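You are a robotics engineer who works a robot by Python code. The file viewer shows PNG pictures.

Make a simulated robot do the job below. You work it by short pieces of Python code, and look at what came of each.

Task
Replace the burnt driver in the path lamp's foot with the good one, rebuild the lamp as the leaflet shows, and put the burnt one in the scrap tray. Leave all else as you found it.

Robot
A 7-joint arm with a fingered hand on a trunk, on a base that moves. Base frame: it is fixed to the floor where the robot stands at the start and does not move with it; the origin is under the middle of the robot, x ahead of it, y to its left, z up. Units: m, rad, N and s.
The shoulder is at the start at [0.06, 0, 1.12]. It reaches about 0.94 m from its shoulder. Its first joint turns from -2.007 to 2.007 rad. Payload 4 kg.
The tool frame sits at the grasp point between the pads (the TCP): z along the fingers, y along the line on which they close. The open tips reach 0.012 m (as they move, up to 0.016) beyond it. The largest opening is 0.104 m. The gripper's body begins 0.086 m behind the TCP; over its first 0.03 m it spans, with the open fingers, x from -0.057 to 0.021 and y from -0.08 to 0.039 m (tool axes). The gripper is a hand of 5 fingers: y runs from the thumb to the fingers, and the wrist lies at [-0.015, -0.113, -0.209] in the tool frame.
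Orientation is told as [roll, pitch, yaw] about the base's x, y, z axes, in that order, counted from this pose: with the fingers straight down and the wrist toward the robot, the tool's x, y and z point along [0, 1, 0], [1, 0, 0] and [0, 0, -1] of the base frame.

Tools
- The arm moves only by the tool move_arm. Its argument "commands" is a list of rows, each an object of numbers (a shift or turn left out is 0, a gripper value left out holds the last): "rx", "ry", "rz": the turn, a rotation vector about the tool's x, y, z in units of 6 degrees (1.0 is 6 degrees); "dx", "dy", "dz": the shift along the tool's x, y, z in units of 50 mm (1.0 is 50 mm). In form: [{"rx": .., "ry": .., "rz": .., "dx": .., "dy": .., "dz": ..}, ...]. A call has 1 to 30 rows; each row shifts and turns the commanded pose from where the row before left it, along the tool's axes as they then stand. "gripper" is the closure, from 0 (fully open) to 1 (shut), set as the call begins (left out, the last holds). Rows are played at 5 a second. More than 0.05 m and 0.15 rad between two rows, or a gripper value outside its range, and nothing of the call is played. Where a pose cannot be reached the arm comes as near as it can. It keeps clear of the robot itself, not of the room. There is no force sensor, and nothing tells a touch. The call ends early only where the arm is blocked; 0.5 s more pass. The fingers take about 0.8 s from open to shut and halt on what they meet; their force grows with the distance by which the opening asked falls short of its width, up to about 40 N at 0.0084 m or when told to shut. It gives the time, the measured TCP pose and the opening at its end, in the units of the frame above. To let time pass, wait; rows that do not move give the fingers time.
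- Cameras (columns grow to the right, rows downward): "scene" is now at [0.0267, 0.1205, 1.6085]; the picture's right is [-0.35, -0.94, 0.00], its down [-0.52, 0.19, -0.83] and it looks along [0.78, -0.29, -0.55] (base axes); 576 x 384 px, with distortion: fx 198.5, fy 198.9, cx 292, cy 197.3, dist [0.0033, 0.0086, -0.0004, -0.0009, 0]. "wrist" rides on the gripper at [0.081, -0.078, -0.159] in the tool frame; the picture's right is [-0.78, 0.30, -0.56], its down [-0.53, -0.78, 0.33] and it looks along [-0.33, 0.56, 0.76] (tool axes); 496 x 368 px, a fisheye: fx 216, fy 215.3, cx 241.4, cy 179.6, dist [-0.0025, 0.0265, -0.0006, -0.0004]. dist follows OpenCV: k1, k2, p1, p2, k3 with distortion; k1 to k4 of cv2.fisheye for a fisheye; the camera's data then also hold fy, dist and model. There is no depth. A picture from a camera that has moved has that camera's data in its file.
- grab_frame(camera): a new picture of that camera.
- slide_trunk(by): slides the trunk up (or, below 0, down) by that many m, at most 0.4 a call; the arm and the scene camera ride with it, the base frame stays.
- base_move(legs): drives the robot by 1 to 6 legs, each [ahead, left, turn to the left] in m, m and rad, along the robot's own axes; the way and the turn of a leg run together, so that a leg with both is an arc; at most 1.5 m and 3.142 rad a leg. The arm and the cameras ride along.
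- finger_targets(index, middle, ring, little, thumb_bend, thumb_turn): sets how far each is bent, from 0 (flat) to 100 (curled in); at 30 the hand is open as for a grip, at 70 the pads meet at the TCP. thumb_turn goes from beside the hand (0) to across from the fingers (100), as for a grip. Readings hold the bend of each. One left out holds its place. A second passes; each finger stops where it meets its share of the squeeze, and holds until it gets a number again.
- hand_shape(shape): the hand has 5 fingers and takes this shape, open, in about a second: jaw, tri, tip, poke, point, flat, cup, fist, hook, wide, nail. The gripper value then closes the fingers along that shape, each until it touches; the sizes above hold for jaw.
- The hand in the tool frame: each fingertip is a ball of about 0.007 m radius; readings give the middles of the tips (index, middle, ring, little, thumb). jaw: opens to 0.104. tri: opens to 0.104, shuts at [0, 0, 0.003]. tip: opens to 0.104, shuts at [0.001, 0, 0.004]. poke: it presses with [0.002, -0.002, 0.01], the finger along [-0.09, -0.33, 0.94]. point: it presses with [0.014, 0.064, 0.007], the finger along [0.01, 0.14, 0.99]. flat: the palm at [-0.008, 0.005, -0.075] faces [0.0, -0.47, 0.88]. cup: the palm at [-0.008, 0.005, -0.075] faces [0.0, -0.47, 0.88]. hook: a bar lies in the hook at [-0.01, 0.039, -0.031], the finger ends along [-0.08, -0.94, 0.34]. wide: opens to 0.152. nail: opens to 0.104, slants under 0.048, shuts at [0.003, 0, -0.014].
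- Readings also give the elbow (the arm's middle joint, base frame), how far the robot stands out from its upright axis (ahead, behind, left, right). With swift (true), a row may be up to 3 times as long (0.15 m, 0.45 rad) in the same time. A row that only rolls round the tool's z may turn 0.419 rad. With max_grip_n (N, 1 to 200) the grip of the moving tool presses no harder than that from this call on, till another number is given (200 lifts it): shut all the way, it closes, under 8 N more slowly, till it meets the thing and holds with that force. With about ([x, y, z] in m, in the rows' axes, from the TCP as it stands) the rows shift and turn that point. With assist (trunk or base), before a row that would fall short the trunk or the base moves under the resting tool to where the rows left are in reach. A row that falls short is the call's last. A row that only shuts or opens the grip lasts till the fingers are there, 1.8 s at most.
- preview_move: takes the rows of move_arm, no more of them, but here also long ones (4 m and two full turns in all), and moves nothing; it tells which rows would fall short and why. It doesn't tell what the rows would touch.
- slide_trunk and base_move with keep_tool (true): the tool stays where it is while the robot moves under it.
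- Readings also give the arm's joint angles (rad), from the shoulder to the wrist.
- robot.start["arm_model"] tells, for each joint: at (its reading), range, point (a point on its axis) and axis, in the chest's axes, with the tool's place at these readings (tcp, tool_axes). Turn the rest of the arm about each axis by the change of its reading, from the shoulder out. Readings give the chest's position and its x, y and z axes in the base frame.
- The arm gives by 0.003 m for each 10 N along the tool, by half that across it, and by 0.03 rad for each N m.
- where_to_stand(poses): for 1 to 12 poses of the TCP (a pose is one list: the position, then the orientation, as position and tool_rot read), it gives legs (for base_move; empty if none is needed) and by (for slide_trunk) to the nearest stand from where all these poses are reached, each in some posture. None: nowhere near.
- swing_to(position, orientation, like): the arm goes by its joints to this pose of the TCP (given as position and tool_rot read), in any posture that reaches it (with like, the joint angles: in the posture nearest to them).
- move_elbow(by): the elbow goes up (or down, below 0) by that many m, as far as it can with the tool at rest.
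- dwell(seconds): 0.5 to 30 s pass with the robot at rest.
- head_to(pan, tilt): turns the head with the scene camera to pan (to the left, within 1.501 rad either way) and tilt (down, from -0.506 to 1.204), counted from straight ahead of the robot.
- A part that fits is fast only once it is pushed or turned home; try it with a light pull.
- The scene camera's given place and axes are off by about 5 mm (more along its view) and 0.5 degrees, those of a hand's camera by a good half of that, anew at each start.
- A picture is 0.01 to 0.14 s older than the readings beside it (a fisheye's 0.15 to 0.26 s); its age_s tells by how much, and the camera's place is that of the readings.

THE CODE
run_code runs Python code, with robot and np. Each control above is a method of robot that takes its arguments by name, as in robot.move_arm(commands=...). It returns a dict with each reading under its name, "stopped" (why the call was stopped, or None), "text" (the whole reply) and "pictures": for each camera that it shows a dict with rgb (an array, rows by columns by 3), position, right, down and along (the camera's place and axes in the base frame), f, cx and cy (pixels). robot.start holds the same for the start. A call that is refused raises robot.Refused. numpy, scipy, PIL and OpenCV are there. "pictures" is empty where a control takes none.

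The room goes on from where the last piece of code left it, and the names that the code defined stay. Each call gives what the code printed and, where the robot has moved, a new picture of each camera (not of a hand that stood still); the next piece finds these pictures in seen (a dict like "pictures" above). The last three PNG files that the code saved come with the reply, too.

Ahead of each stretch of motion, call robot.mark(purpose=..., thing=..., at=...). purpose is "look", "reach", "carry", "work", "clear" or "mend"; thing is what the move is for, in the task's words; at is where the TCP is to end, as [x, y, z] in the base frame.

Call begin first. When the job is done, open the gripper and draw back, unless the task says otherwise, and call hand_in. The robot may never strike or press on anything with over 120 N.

Request:
begin()

```text
The code runs in /workdir/runs/start0.
time_s: 0.0
position: [0.3194, -0.2487, 1.0477]
tool_rot: [0.001, 0.002, 0.001]
opening: 0.1036
shape: jaw
bend: [30.0, 30.0, 30.0, 30.0, 30.0, 97.0]
fingertips: [[0.0056, 0.0574, 0.0039], [-0.0105, 0.0587, 0.0043], [-0.0282, 0.0598, -0.0012], [-0.0416, 0.0572, -0.0188], [-0.001, -0.0584, 0.002]]
joint angles: [0.878, 0.07, -0.195, 2.152, 0.867, 0.785, -1.663]
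elbow: [0.0753, -0.0208, 1.47]
trunk travel left (down, up): [-0.7, 0.29]
robot x, y, heading: [-0.0023, 0.0007, -0.004]
stands out: [0.396, 0.276, 0.276, 0.314]
chest position: [0.0, 0.0, 1.12]
chest axes: [[1.0, 0.0, -0.0004], [0.0, 1.0, 0.0], [0.0004, 0.0, 1.0]]
head pan, tilt: [-0.36, 0.585]
at 0 s; pictures: scene, wrist
```

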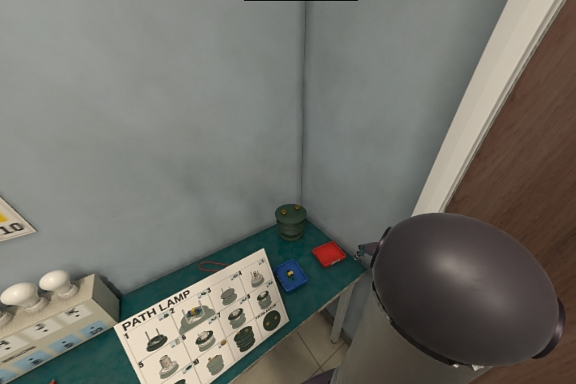

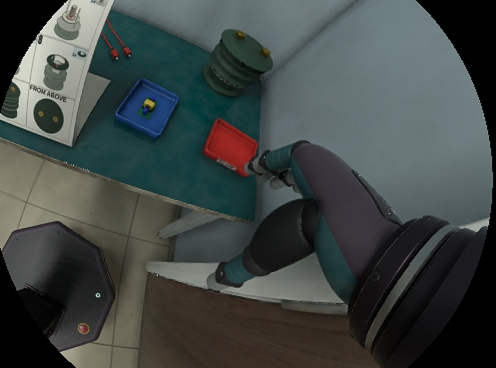

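```python
import numpy as np, cv2, json
from PIL import Image
s=robot.start
print(s.keys())
print(s['arm_model'])
for k,v in s['pictures'].items():
    print(k,{a:b for a,b in v.items() if a!='rgb'})
def up(rgb,name,box=None,k=3):
    im=Image.fromarray(rgb)
    if box: im=im.crop(box)
    im=im.resize((int(im.width*k),int(im.height*k)),Image.BICUBIC); im.save(name)
up(s['pictures']['scene']['rgb'],'a.png',(100,180,380,384),5)
up(s['pictures']['wrist']['rgb'],'b.png',None,3)
print([m for m in dir(robot) if not m.startswith('_')])
```

```text
dict_keys(['stopped', 'text', 'time_s', 'position', 'tool_rot', 'opening', 'shape', 'bend', 'fingertips', 'joint angles', 'elbow', 'trunk travel left (down, up)', 'robot x, y, heading', 'stands out', 'chest position', 'chest axes', 'head pan, tilt', 'pictures', 'arm_model'])
{'at': [0.87773, 0.06912, -0.196, 2.15234, 0.86778, 0.7847, -1.66365], 'range': [[-1.95477, 1.95477], [-0.31416, 2.70526], [-2.56563, 2.56563], [0.03491, 2.6529], [-2.86234, 2.86234], [-2.00713, 2.00713], [-3.00197, 3.00197]], 'point': [[0.0596, 0.0, -0.0999], [0.0595, 0.0, 0.0001], [0.0641, -0.0056, 0.1049], [0.0748, -0.0186, 0.3493], [0.1166, -0.0974, 0.2816], [0.2054, -0.2649, 0.1378], [0.2476, -0.2649, 0.0819]], 'axis': [[0.0004, 0.0, -1.0], [0.7693, 0.6389, 0.0003], [0.0436, -0.0531, 0.9976], [0.8787, 0.4773, -0.0131], [0.3733, -0.7038, -0.6044], [0.7952, -0.0928, 0.5992], [0.6018, -0.0003, -0.7986]], 'slides': [False, False, False, False, False, False, False], 'tcp': [0.3189, -0.25, -0.0715], 'tool_axes': [[0.0002, 1.0, -0.0003], [1.0, -0.0002, 0.0], [0.0, -0.0003, -1.0]]}
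scene {'position': array([0.0267, 0.1205, 1.6085]), 'right': array([-3.519e-01, -9.360e-01,  1.000e-04]), 'down': array([-0.5173,  0.1944, -0.8334]), 'along': array([ 0.7801, -0.2934, -0.5526]), 'f': 198.5, 'cx': 292.0, 'cy': 197.3, 'fy': 198.9, 'dist': array([ 0.0033,  0.0086, -0.0004, -0.0009,  0.    ]), 'model': 'radial', 'age_s': 0.042}
wrist {'position': array([ 0.2415, -0.17  ,  1.2079]), 'right': array([ 0.2969, -0.7761,  0.5564]), 'down': array([-0.7771, -0.5349, -0.3315]), 'along': array([ 0.5549, -0.3339, -0.7619]), 'f': 216.0, 'cx': 241.4, 'cy': 179.6, 'fy': 215.3, 'dist': array([-0.0025,  0.0265, -0.0006, -0.0004]), 'model': 'fisheye', 'age_s': 0.194}
['Refused', 'start']
at 0 s; pictures: a.png, b.png
```

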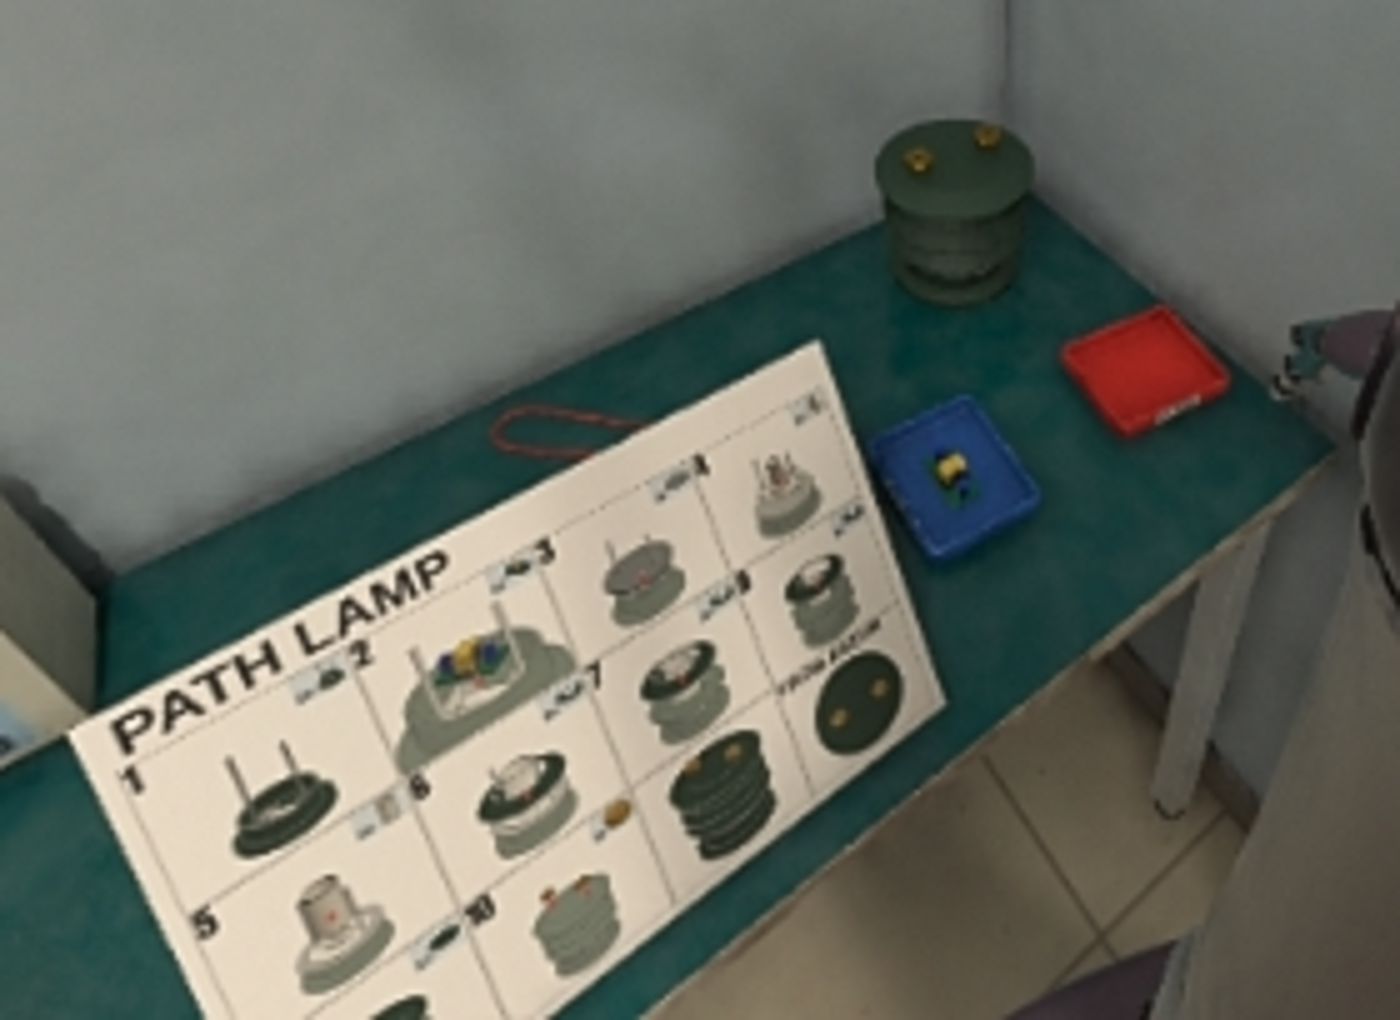

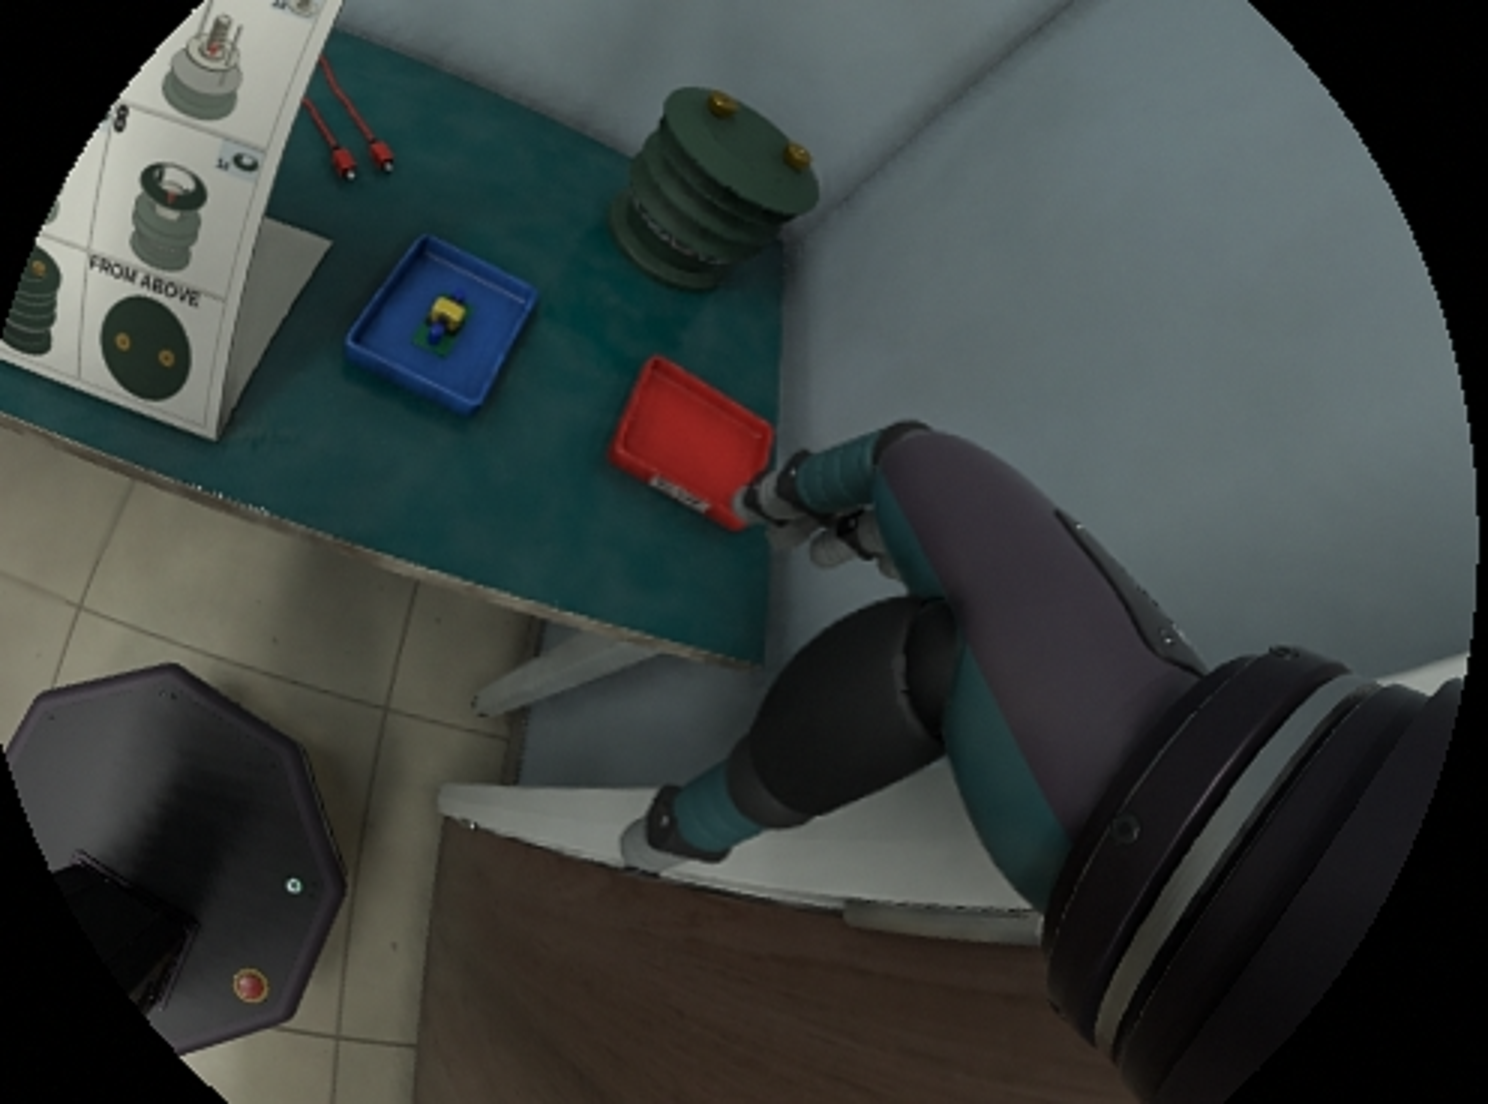

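```python
from scipy.spatial.transform import Rotation as Rot
def ray(p,u,v):
    K=np.array([[p['f'],0,p['cx']],[0,p.get('fy',p['f']),p['cy']],[0,0,1.]])
    pts=np.array([[[u,v]]],float)
    if p['model']=='fisheye':
        x=(u-p['cx'])/p['f']; y=(v-p['cy'])/p['fy']; td=np.hypot(x,y); k=p['dist']; t=td
        for i in range(20):
            f=t*(1+k[0]*t**2+k[1]*t**4+k[2]*t**6+k[3]*t**8)-td
            df=1+3*k[0]*t**2+5*k[1]*t**4+7*k[2]*t**6+9*k[3]*t**8
            t-=f/df
        d=np.array([np.sin(t)*x/max(td,1e-9),np.sin(t)*y/max(td,1e-9),np.cos(t)])
    else:
        n=cv2.undistortPoints(pts,K,np.array(p['dist'],float))[0,0]
        d=np.array([n[0],n[1],1.])
    R=np.array([p['right'],p['down'],p['along']]).T
    d=R@d
    return np.array(p['position']),d/np.linalg.norm(d)
def proj(p,X):
    X=np.atleast_2d(np.array(X,float))
    R=np.array([p['right'],p['down'],p['along']])
    c=(X-np.array(p['position']))@R.T
    k=p['dist']
    if p['model']=='fisheye':
        r=np.hypot(c[:,0],c[:,1]); t=np.arctan2(r,c[:,2])
        td=t*(1+k[0]*t**2+k[1]*t**4+k[2]*t**6+k[3]*t**8)
        x=td*c[:,0]/np.maximum(r,1e-9); y=td*c[:,1]/np.maximum(r,1e-9)
    else:
        a=c[:,0]/c[:,2]; b=c[:,1]/c[:,2]; r2=a*a+b*b
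        g=1+k[0]*r2+k[1]*r2**2+k[4]*r2**3
        x=a*g+2*k[2]*a*b+k[3]*(r2+2*a*a); y=b*g+k[2]*(r2+2*b*b)+2*k[3]*a*b
    return np.stack([x*p['f']+p['cx'],y*p['fy']+p['cy']],1)
def tri(*obs):
    A=np.zeros((3,3)); b=np.zeros(3); rs=[]
    for p,u,v in obs:
        o,d=ray(p,u,v); M=np.eye(3)-np.outer(d,d); A+=M; b+=M@o; rs.append((o,M))
    X=np.linalg.solve(A,b)
    return X.round(4),[round(float(np.linalg.norm(M@(X-o))),4) for o,M in rs]
def onz(p,u,v,z):
    o,d=ray(p,u,v); return (o+d*(z-o[2])/d[2]).round(4)
S0=s['pictures']['scene']; W0=s['pictures']['wrist']
def sa(x,y): return (S0,100+(x+.5)/5-.5,180+(y+.5)/5-.5)
def wb(x,y): return (W0,(x+.5)/3-.5,(y+.5)/3-.5)
print('nut1',tri(sa(918,160),wb(722,104)))
print('nut2',tri(sa(987,136),wb(797,156)))
print('driver',tri(sa(951,466),wb(448,312)))
print('table corner front right',tri(sa(1335,447),wb(765,663)))
print('leaflet br',tri(sa(945,705),wb(217,439)))
print('red tray',tri(sa(1063,353),wb(655,357)),tri(sa(1128,432),wb(612,455)),tri(sa(1165,306),wb(772,425)))
print('blue tray',tri(sa(965,398),wb(425,238)),tri(sa(1038,490),wb(536,293)),tri(sa(938,558),wb(475,405)))
```

```text
nut1 (array([ 0.8192, -0.1257,  0.9643]), [0.0045, 0.0045])
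nut2 (array([ 0.8355, -0.2101,  0.963 ]), [0.0044, 0.0044])
driver (array([ 0.5495, -0.0661,  0.8292]), [0.0036, 0.0036])
table corner front right (array([ 0.4289, -0.383 ,  0.8613]), [0.0018, 0.0018])
leaflet br (array([0.3734, 0.003 , 0.8115]), [0.0008, 0.0008])
red tray (array([ 0.6384, -0.219 ,  0.8249]), [0.0021, 0.0021]) (array([ 0.5179, -0.2272,  0.8413]), [0.0036, 0.0036]) (array([ 0.6454, -0.3381,  0.8393]), [0.0043, 0.0043])
blue tray (array([ 0.4979, -0.0614,  0.9589]), [0.0189, 0.0189]) (array([ 0.4638, -0.1141,  0.9436]), [0.0298, 0.0298]) (array([ 0.666 , -0.0892,  0.5331]), [0.018, 0.018])
at 0 s; pictures: none, as the robot has not moved
```

```python
robot.mark(purpose="look",thing="leaflet",at=[0.319,-0.249,1.048])
r=robot.head_to(pan=0.15,tilt=0.95)
print(r['text'])
S1=r['pictures']['scene']
print({a:b for a,b in S1.items() if a!='rgb'})
up(S1['rgb'],'a.png',None,2.5)
```

```text
time_s: 1.3
position: [0.3194, -0.2487, 1.0477]
tool_rot: [0.001, 0.0, 0.001]
opening: 0.1036
shape: jaw
bend: [30.0, 30.0, 30.0, 30.0, 30.0, 97.0]
fingertips: [[0.0056, 0.0574, 0.0039], [-0.0105, 0.0587, 0.0043], [-0.0282, 0.0598, -0.0012], [-0.0416, 0.0572, -0.0188], [-0.001, -0.0584, 0.002]]
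joint angles: [0.878, 0.07, -0.195, 2.152, 0.867, 0.785, -1.663]
elbow: [0.0753, -0.0208, 1.47]
trunk travel left (down, up): [-0.7, 0.29]
robot x, y, heading: [-0.0023, 0.0007, -0.004]
stands out: [0.396, 0.276, 0.276, 0.314]
chest position: [0.0, 0.0, 1.12]
chest axes: [[1.0, 0.0, -0.0004], [0.0, 1.0, 0.0], [0.0004, 0.0, 1.0]]
head pan, tilt: [0.15, 0.951]
Traceback (most recent call last):
  File "code3", line 5, in <module>
    S1=r['pictures']['scene']
       ~~~~~~~~~~~~~^^^^^^^^^
KeyError: 'scene'
at 1 s; pictures: scene, wrist
```

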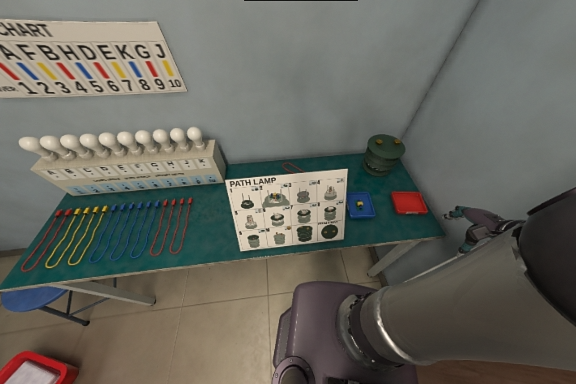

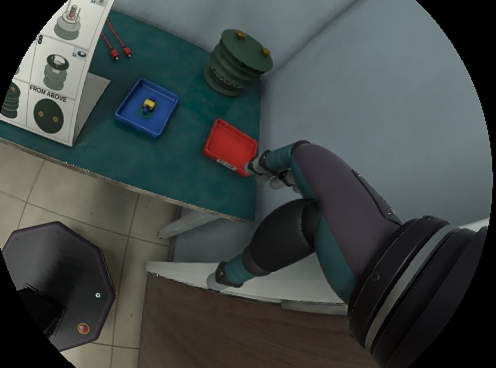

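```python
def grab(cam,n=1):
    ps=[robot.grab_frame(camera=cam) for i in range(n)]
    ps=[p['pictures'][cam] for p in ps]
    p=dict(ps[-1]); p['rgb']=np.clip(np.mean([q['rgb'].astype(float) for q in ps],0)+.5,0,255).astype(np.uint8)
    return p
S1=grab('scene',6)
print({a:b for a,b in S1.items() if a!='rgb'})
def up(rgb,name,box=None,k=3,g=1.0):
    if g!=1.0: rgb=(255*(rgb/255.)**g).astype(np.uint8)
    im=Image.fromarray(rgb)
    if box: im=im.crop(box)
    im=im.resize((int(im.width*k),int(im.height*k)),Image.LANCZOS); im.save(name)
up(S1['rgb'],'a.png',(215,160,360,260),10)
up(S1['rgb'],'b.png',(320,120,470,260),9,0.7)
```

```text
{'position': array([0.0146, 0.164 , 1.5777]), 'right': array([ 1.498e-01, -9.887e-01, -1.000e-04]), 'down': array([-0.8049, -0.1219, -0.5807]), 'along': array([ 0.5742,  0.087 , -0.8141]), 'f': 198.5, 'cx': 292.0, 'cy': 197.3, 'fy': 198.9, 'dist': array([ 0.0033,  0.0086, -0.0004, -0.0009,  0.    ]), 'model': 'radial', 'age_s': 0.016}
at 1 s; pictures: a.png, b.png
```

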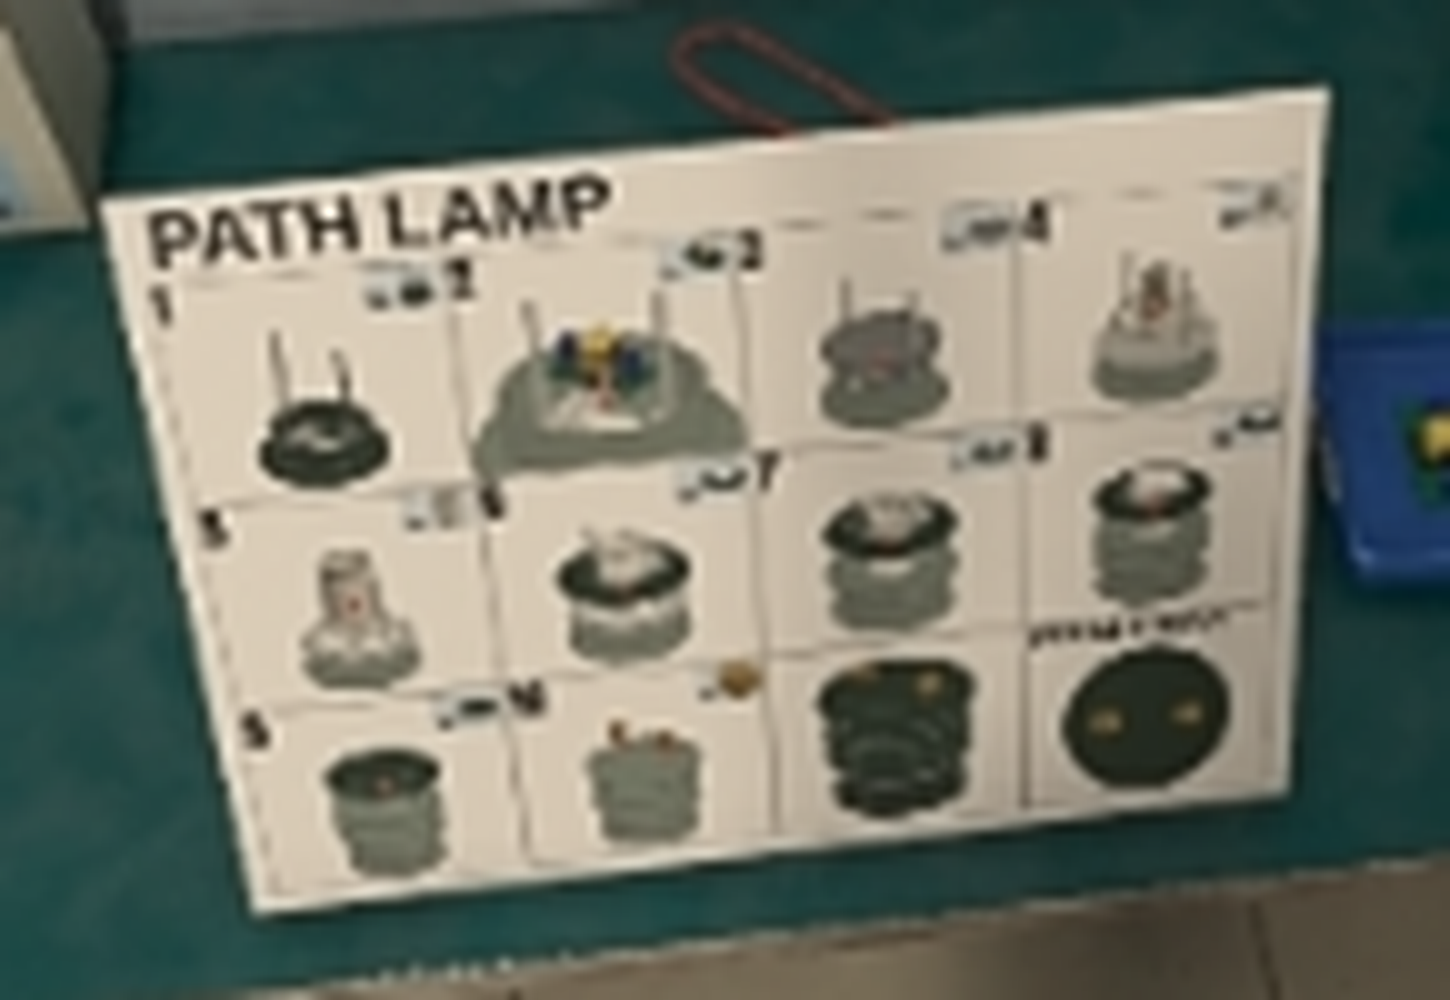

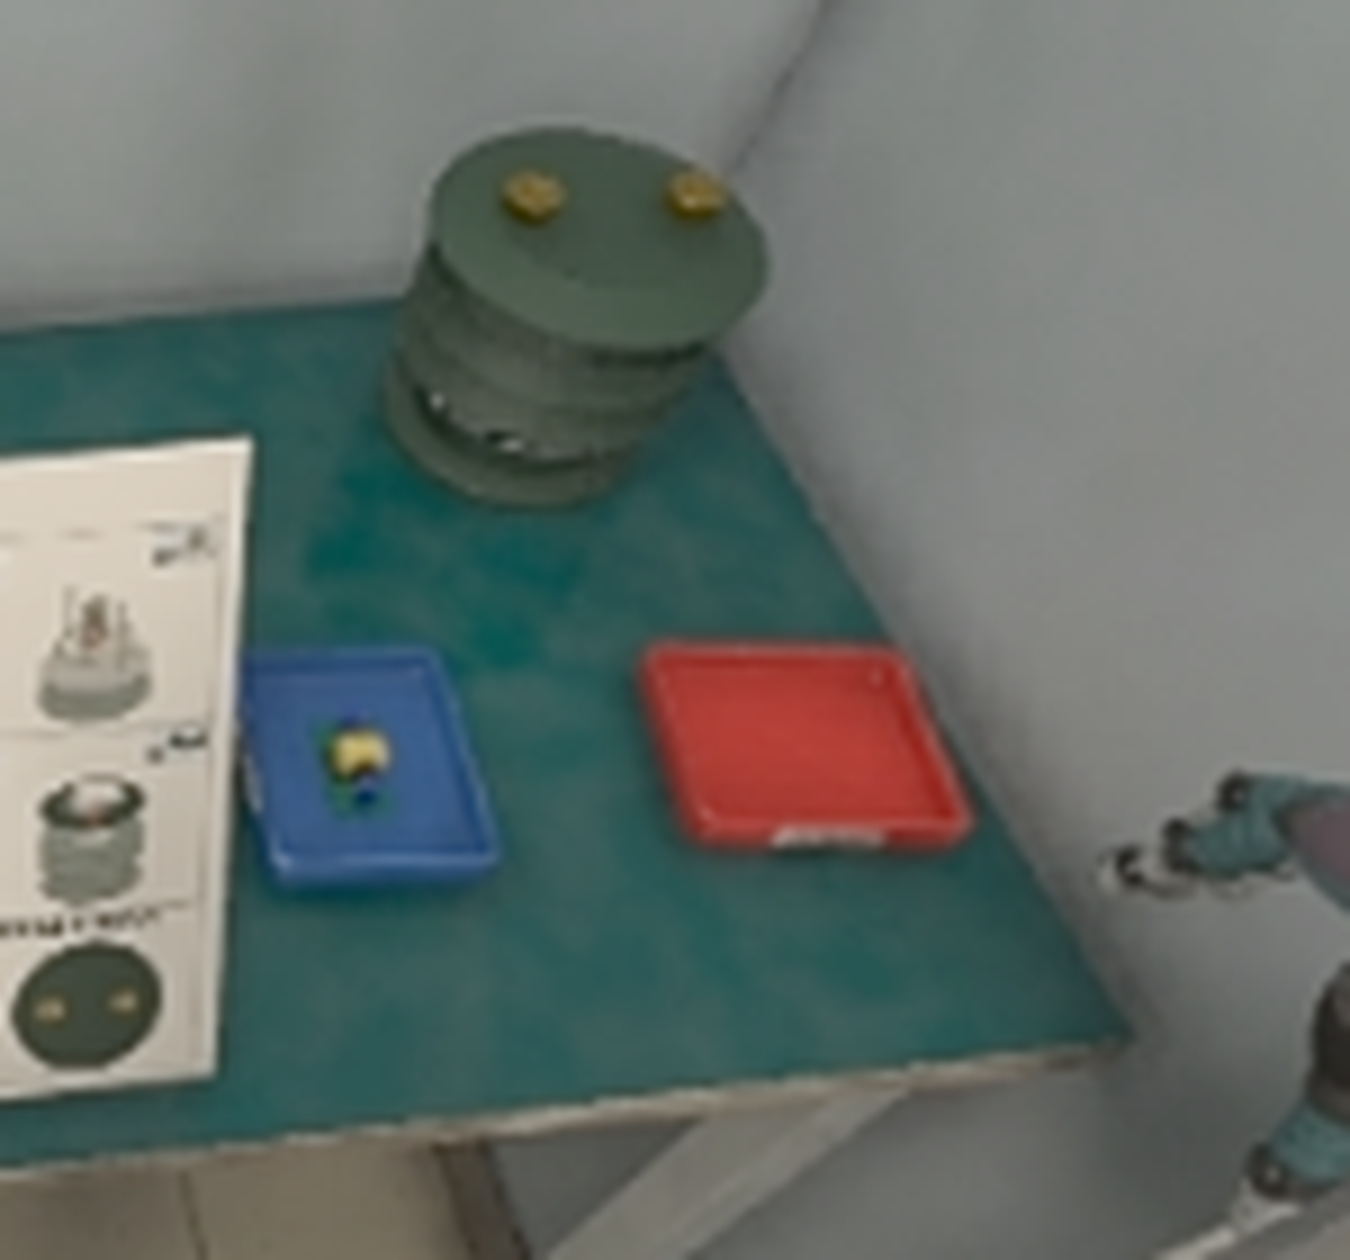

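```python
W0=grab('wrist',6)
def cr(p,box,k):
    return lambda x,y:(p,box[0]+(x+.5)/k-.5,box[1]+(y+.5)/k-.5)
sb=cr(S1,(320,120),9); sl=cr(S1,(215,160),10)
print('nut1',tri(sa(918,160),wb(722,104),sb(535,193)))
print('nut2',tri(sa(987,136),wb(797,156),sb(696,192)))
print('driver',tri(sa(951,466),wb(448,312),sb(361,750)))
print('table corner front right',tri(sa(1335,447),wb(765,663),sb(1132,1035)))
print('leaflet br',tri(sa(945,705),wb(217,439),sb(215,1072)))
print('red bl',tri(sa(1063,353),wb(655,357),sb(645,648)),'fl',tri(sa(1128,432),wb(612,455),sb(692,830)),'br',tri(sa(1165,306),wb(772,425),sb(908,650)))
print('blue br',tri(sa(965,398),wb(536,293),sb(437,650)),'fr',tri(sa(1038,490),wb(475,405),sb(497,855)),'fl',tri(sa(938,558),wb(348,345),sb(280,870)))
print('leaflet tr',tri(sa(820,340),sb(251,437)),'tl',tri(sa(68,732),sl(100,198)))
up(W0['rgb'],'a.png',(180,10,300,120),10,0.6)
up(W0['rgb'],'b.png',(0,0,130,160),8,0.8)
up(S1['rgb'],'c.png',None,2.5)
```

```text
nut1 (array([ 0.8234, -0.1265,  0.9649]), [0.0029, 0.0069, 0.0055])
nut2 (array([ 0.8403, -0.2114,  0.963 ]), [0.0033, 0.0063, 0.0048])
driver (array([ 0.5535, -0.0655,  0.8276]), [0.0023, 0.0056, 0.0045])
table corner front right (array([ 0.4487, -0.4037,  0.8281]), [0.0017, 0.0036, 0.0041])
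leaflet br (array([0.3754, 0.0036, 0.8118]), [0.0013, 0.0028, 0.004])
red bl (array([ 0.648 , -0.2206,  0.8182]), [0.0036, 0.0039, 0.0055]) fl (array([ 0.5345, -0.231 ,  0.8211]), [0.0067, 0.0049, 0.0068]) br (array([ 0.6486, -0.3394,  0.8398]), [0.0025, 0.0067, 0.0053])
blue br (array([ 0.6244, -0.1067,  0.8241]), [0.0008, 0.0056, 0.006]) fr (array([ 0.4983, -0.1268,  0.8322]), [0.004, 0.0073, 0.0046]) fl (array([ 0.4802, -0.0261,  0.8233]), [0.0027, 0.0026, 0.0045])
leaflet tr (array([0.518 , 0.0447, 1.0753]), [0.0024, 0.0024]) tl (array([0.3929, 0.4379, 1.0911]), [0.0028, 0.0028])
at 1 s; pictures: a.png, b.png, c.png
```

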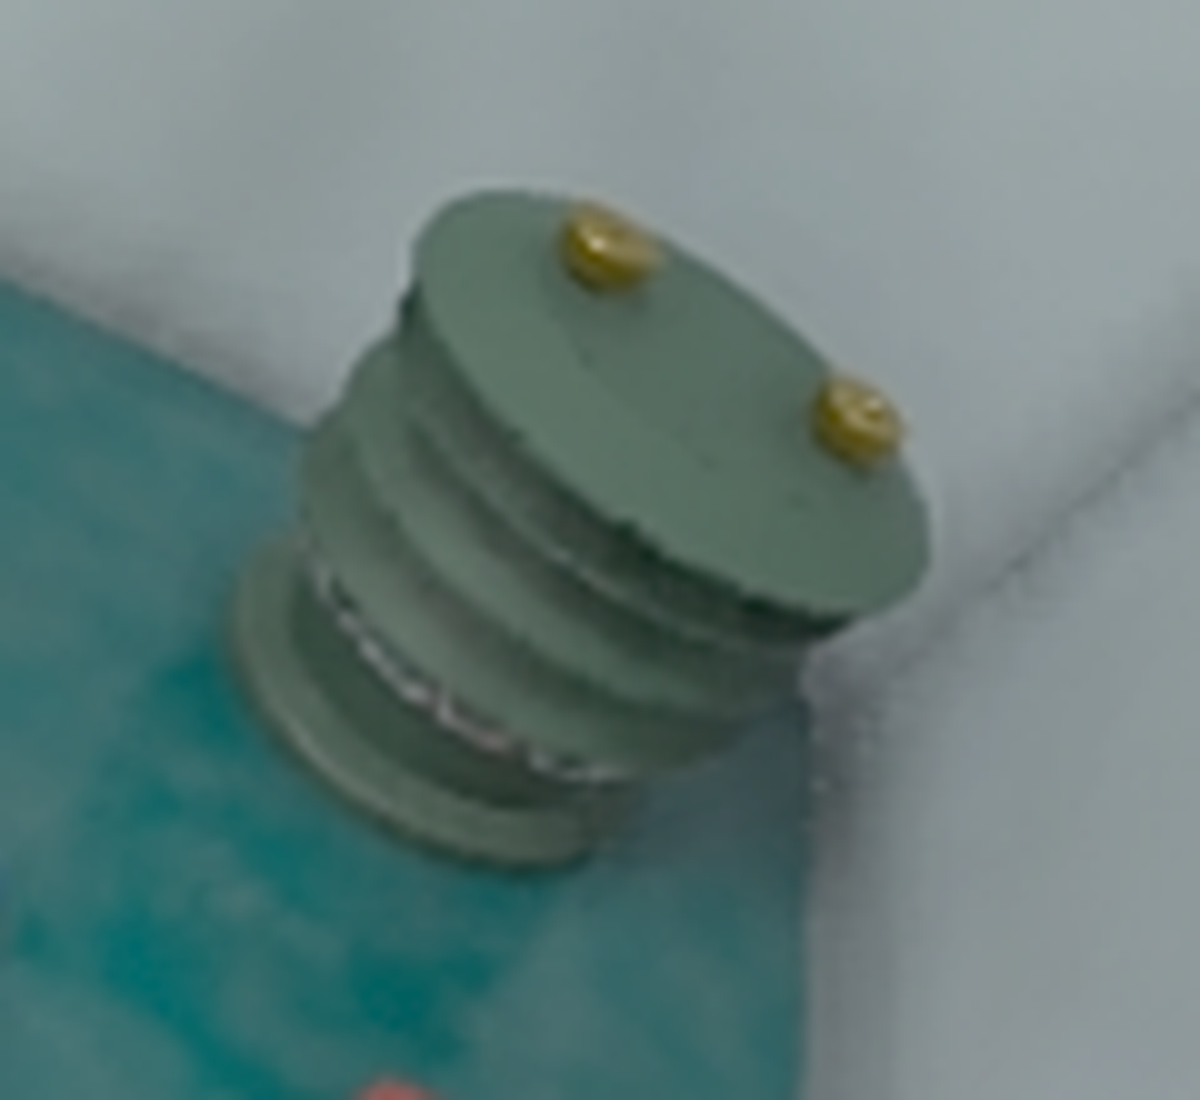

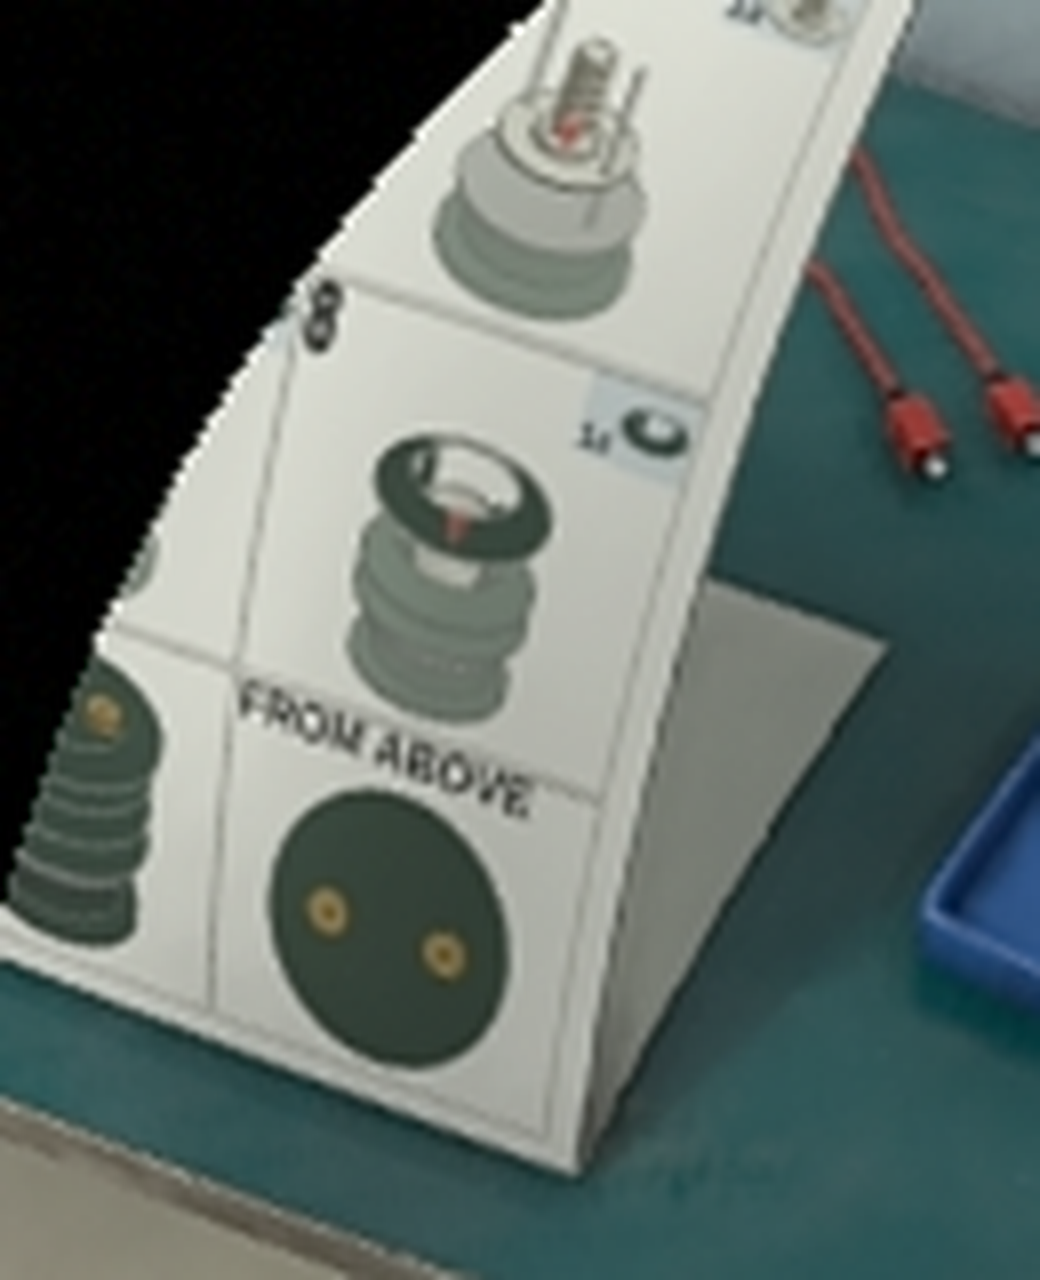

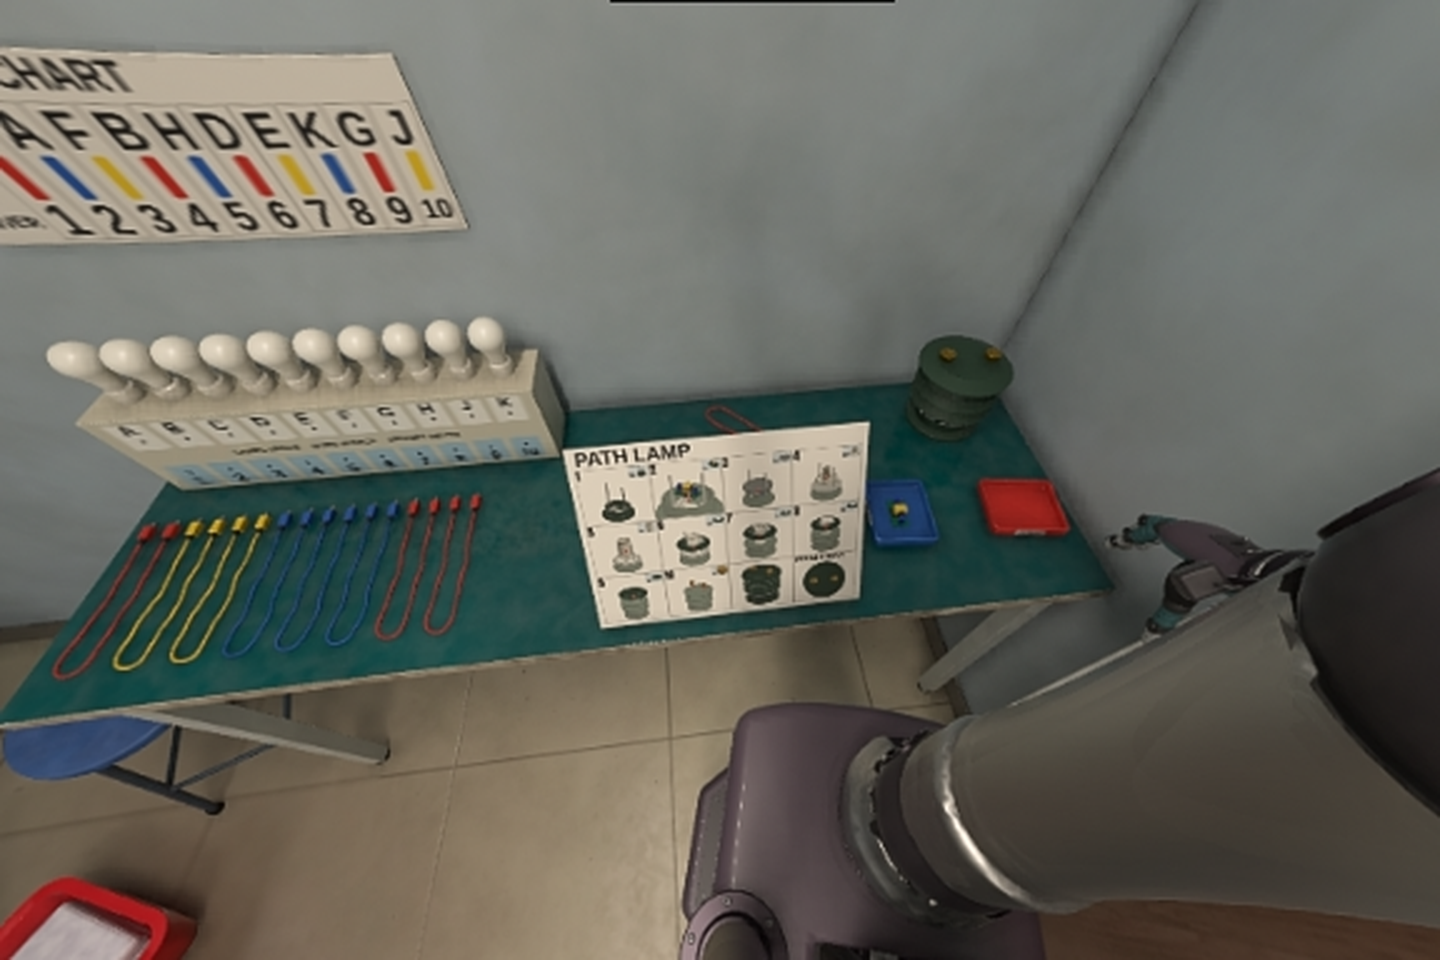

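```python
def ortho(p,z,xr,yr,res=0.001,grid=0.05,g=0.7):
    xs=np.arange(xr[1],xr[0],-res); ys=np.arange(yr[1],yr[0],-res)
    X,Y=np.meshgrid(xs,ys,indexing='ij')
    uv=proj(p,np.stack([X.ravel(),Y.ravel(),np.full(X.size,z)],1)).astype(np.float32)
    im=cv2.remap(p['rgb'],uv[:,0].reshape(X.shape),uv[:,1].reshape(X.shape),cv2.INTER_CUBIC)
    im=(255*(im/255.)**g).astype(np.uint8).copy()
    if grid:
        ov=im.copy()
        for x in np.arange(np.ceil(xr[0]/grid)*grid,xr[1],grid):
            i=int(round((xr[1]-x)/res)); cv2.line(ov,(0,i),(im.shape[1],i),(255,255,255),1); cv2.putText(im,'%.2f'%x,(2,i-2),0,0.45,(255,255,0),1);cv2.putText(ov,'%.2f'%x,(2,i-2),0,0.45,(255,255,0),1)
        for y in np.arange(np.ceil(yr[0]/grid)*grid,yr[1],grid):
            j=int(round((yr[1]-y)/res)); cv2.line(ov,(j,0),(j,im.shape[0]),(255,255,255),1); cv2.putText(im,'%.2f'%y,(j+2,12),0,0.45,(255,255,0),1);cv2.putText(ov,'%.2f'%y,(j+2,12),0,0.45,(255,255,0),1)
        im=cv2.addWeighted(im,0.75,ov,0.25,0)
    return im
Image.fromarray(ortho(S1,0.812,(0.1,1.1),(-0.5,0.8),0.001)).save('a.png')
Image.fromarray(ortho(W0,0.812,(0.1,1.1),(-0.5,0.5),0.001)).save('b.png')
a=ortho(S1,0.95,(0.7,0.98),(-0.31,-0.03),0.0005);b=ortho(W0,0.95,(0.7,0.98),(-0.31,-0.03),0.0005)
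Image.fromarray(np.hstack([a,b])).save('c.png')
```

```text
at 1 s; pictures: a.png, b.png, c.png
```

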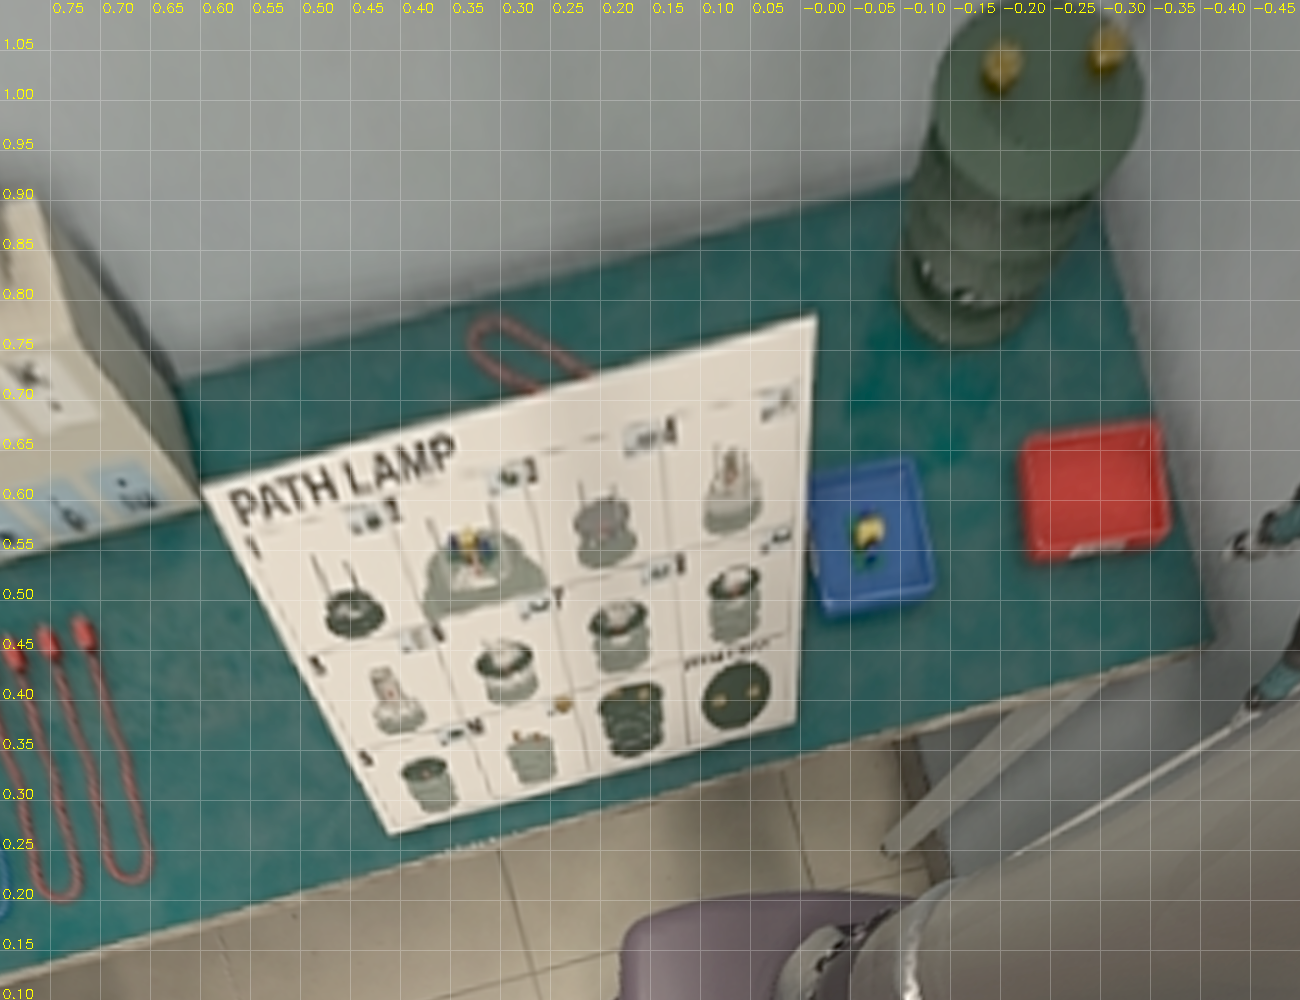

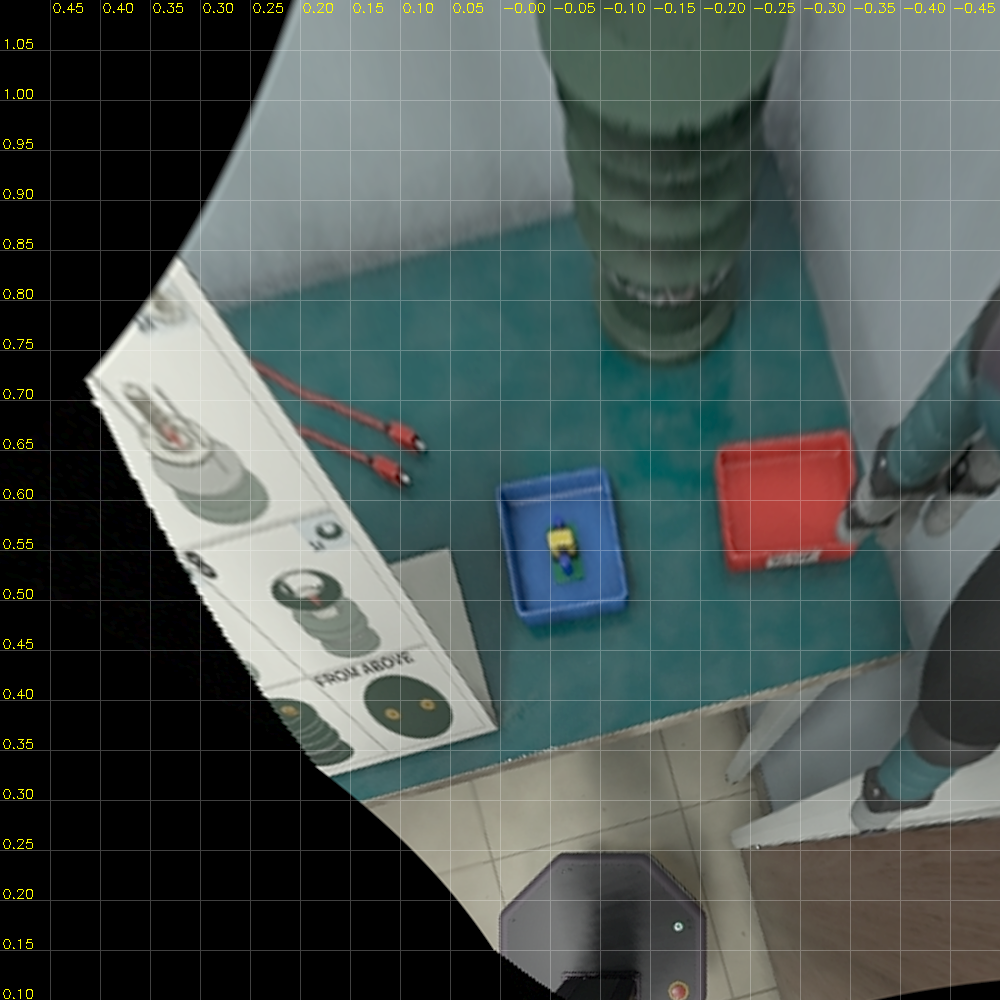

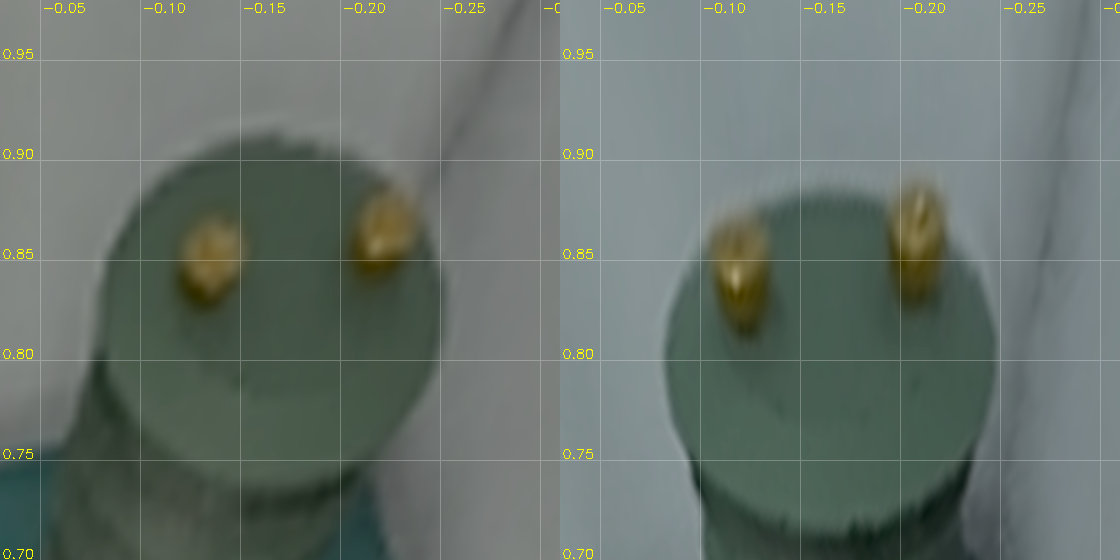

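```python
R0=np.array([[0,1,0],[1,0,0],[0,0,-1.]]).T
def Rof(rpy): return Rot.from_euler('xyz',rpy).as_matrix()@R0
def rpyof(R): return Rot.from_matrix(R@R0.T).as_euler('xyz')
def Rd(r=0,p=0,y=0): return Rof(np.radians([r,p,y]))
last={'r':r}
def state():
    return np.array(last['r']['position']),Rof(last['r']['tool_rot'])
CMD={'p':np.array(r['position']),'R':Rof(r['tool_rot'])}
def mkrows(poses,p0=None,Rs=None):
    p=CMD['p'].copy() if p0 is None else np.array(p0,float); R=CMD['R'].copy() if Rs is None else Rs
    rows=[]
    for q,Q in poses:
        d=R.T@(np.array(q)-p)/0.05; w=Rot.from_matrix(R.T@Q).as_rotvec()/np.radians(6)
        rows.append(dict(dx=float(d[0]),dy=float(d[1]),dz=float(d[2]),rx=float(w[0]),ry=float(w[1]),rz=float(w[2])))
        p=np.array(q,float); R=Q
    return rows
def interp(way,step=0.04,astep=0.13,p0=None,Rs=None):
    p=CMD['p'].copy() if p0 is None else np.array(p0,float); R=CMD['R'].copy() if Rs is None else Rs
    out=[]
    for w in way:
        q=np.array(w[0],float); Q=R if w[1] is None else w[1]
        st=w[2] if len(w)>2 else step
        rv=Rot.from_matrix(R.T@Q).as_rotvec()
        n=max(1,int(np.ceil(max(np.linalg.norm(q-p)/st,np.linalg.norm(rv)/astep)-1e-6)))
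        for i in range(1,n+1):
            out.append((p+(q-p)*i/n,R@Rot.from_rotvec(rv*i/n).as_matrix()))
        p,R=q,Q
    return out
def brief(r):
    print('t',r['time_s'],'pos',r['position'],'rpy',np.degrees(r['tool_rot']).round(1),'open',r['opening'],'stopped',r['stopped'])
    print('   q',r['joint angles'],'elbow',r['elbow'],'bend',r['bend'])
# wrist camera in tool frame from readings
p_,R_=state()
camT=R_.T@(W0['position']-p_); camR=R_.T@np.array([W0['right'],W0['down'],W0['along']]).T
print(camT,camR.T)
def wcam(p,R):
    c=dict(W0); c['position']=np.array(p)+R@camT; M=R@camR; c['right'],c['down'],c['along']=M.T; return c
LB=np.array([[0.375,0.004,0.812],[0.265,0.41,0.812],[0.408,0.45,1.075],[0.518,0.045,1.075]])
nl=np.cross(LB[1]-LB[0],LB[3]-LB[0]); nl/=np.linalg.norm(nl); nl*=-np.sign(nl[0]); print(nl)
for p,rpy in [((0.33,0.06,1.04),(0,0,30)),((0.33,0.10,1.02),(0,-15,25)),((0.36,0.12,1.05),(0,-15,20)),((0.33,0.14,1.0),(0,-20,15))]:
    R=Rd(*rpy); c=wcam(p,R)
    tip=np.array(p)+R@np.array([0,0.074,0.011])
    print(p,rpy,c['position'].round(3),proj(c,LB).round(0).tolist(),'clear',((tip-LB[0])@nl).round(3))
    pv=robot.preview_move(commands=mkrows([(p,R)])); print(pv['text'])
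```

```text
[ 0.07893812 -0.07782126 -0.16022114] [[-0.77573962  0.29602385 -0.55717602]
 [-0.53445387 -0.77763451  0.33096571]
 [-0.33521647  0.55456582  0.76156516]]
[-0.84014055 -0.22762429  0.49229162]
(0.33, 0.06, 1.04) (0, 0, 30) [0.223 0.089 1.2  ] [[203.0, 252.0], [64.0, 100.0], [153.0, -36.0], [341.0, 152.0]] clear 0.07
every row is in reach
fingertips at the last pose, as now bent (base frame): [[0.378, 0.093, 1.037], [0.387, 0.079, 1.036], [0.395, 0.064, 1.04], [0.401, 0.05, 1.059], [0.279, 0.029, 1.038]]
(0.33, 0.1, 1.02) (0, -15, 25) [0.191 0.122 1.155] [[213.0, 291.0], [36.0, 140.0], [137.0, -9.0], [339.0, 165.0]] clear 0.059
would fall short: row 1 (row 1: joint 4 at its end (1 is at the shoulder); short by 0.088 m and 0.122 rad; the last pose is in reach with the trunk moved by -0.05 m; with assist the robot looks for a place from which the rows are in reach)
fingertips at the last pose, as now bent (base frame): [[0.379, 0.128, 1.032], [0.388, 0.113, 1.032], [0.394, 0.097, 1.035], [0.394, 0.081, 1.053], [0.279, 0.075, 1.003]]
(0.36, 0.12, 1.05) (0, -15, 20) [0.223 0.154 1.185] [[206.0, 306.0], [16.0, 173.0], [101.0, 7.0], [324.0, 184.0]] clear 0.043
every row is in reach
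fingertips at the last pose, as now bent (base frame): [[0.412, 0.144, 1.062], [0.419, 0.128, 1.061], [0.424, 0.112, 1.065], [0.422, 0.095, 1.083], [0.307, 0.099, 1.033]]
(0.33, 0.14, 1.0) (0, -20, 15) [0.186 0.183 1.124] [[235.0, 300.0], [13.0, 173.0], [119.0, -13.0], [343.0, 161.0]] clear 0.043
would fall short: row 1 (row 1: joint 2, 4 at its end (1 is at the shoulder); short by 0.179 m and 0.192 rad; the last pose is in reach with the trunk moved by -0.1 m; with assist the robot looks for a place from which the rows are in reach)
fingertips at the last pose, as now bent (base frame): [[0.383, 0.159, 1.017], [0.388, 0.143, 1.016], [0.391, 0.126, 1.02], [0.387, 0.109, 1.037], [0.278, 0.124, 0.978]]
at 1 s; pictures: scene, wrist
```

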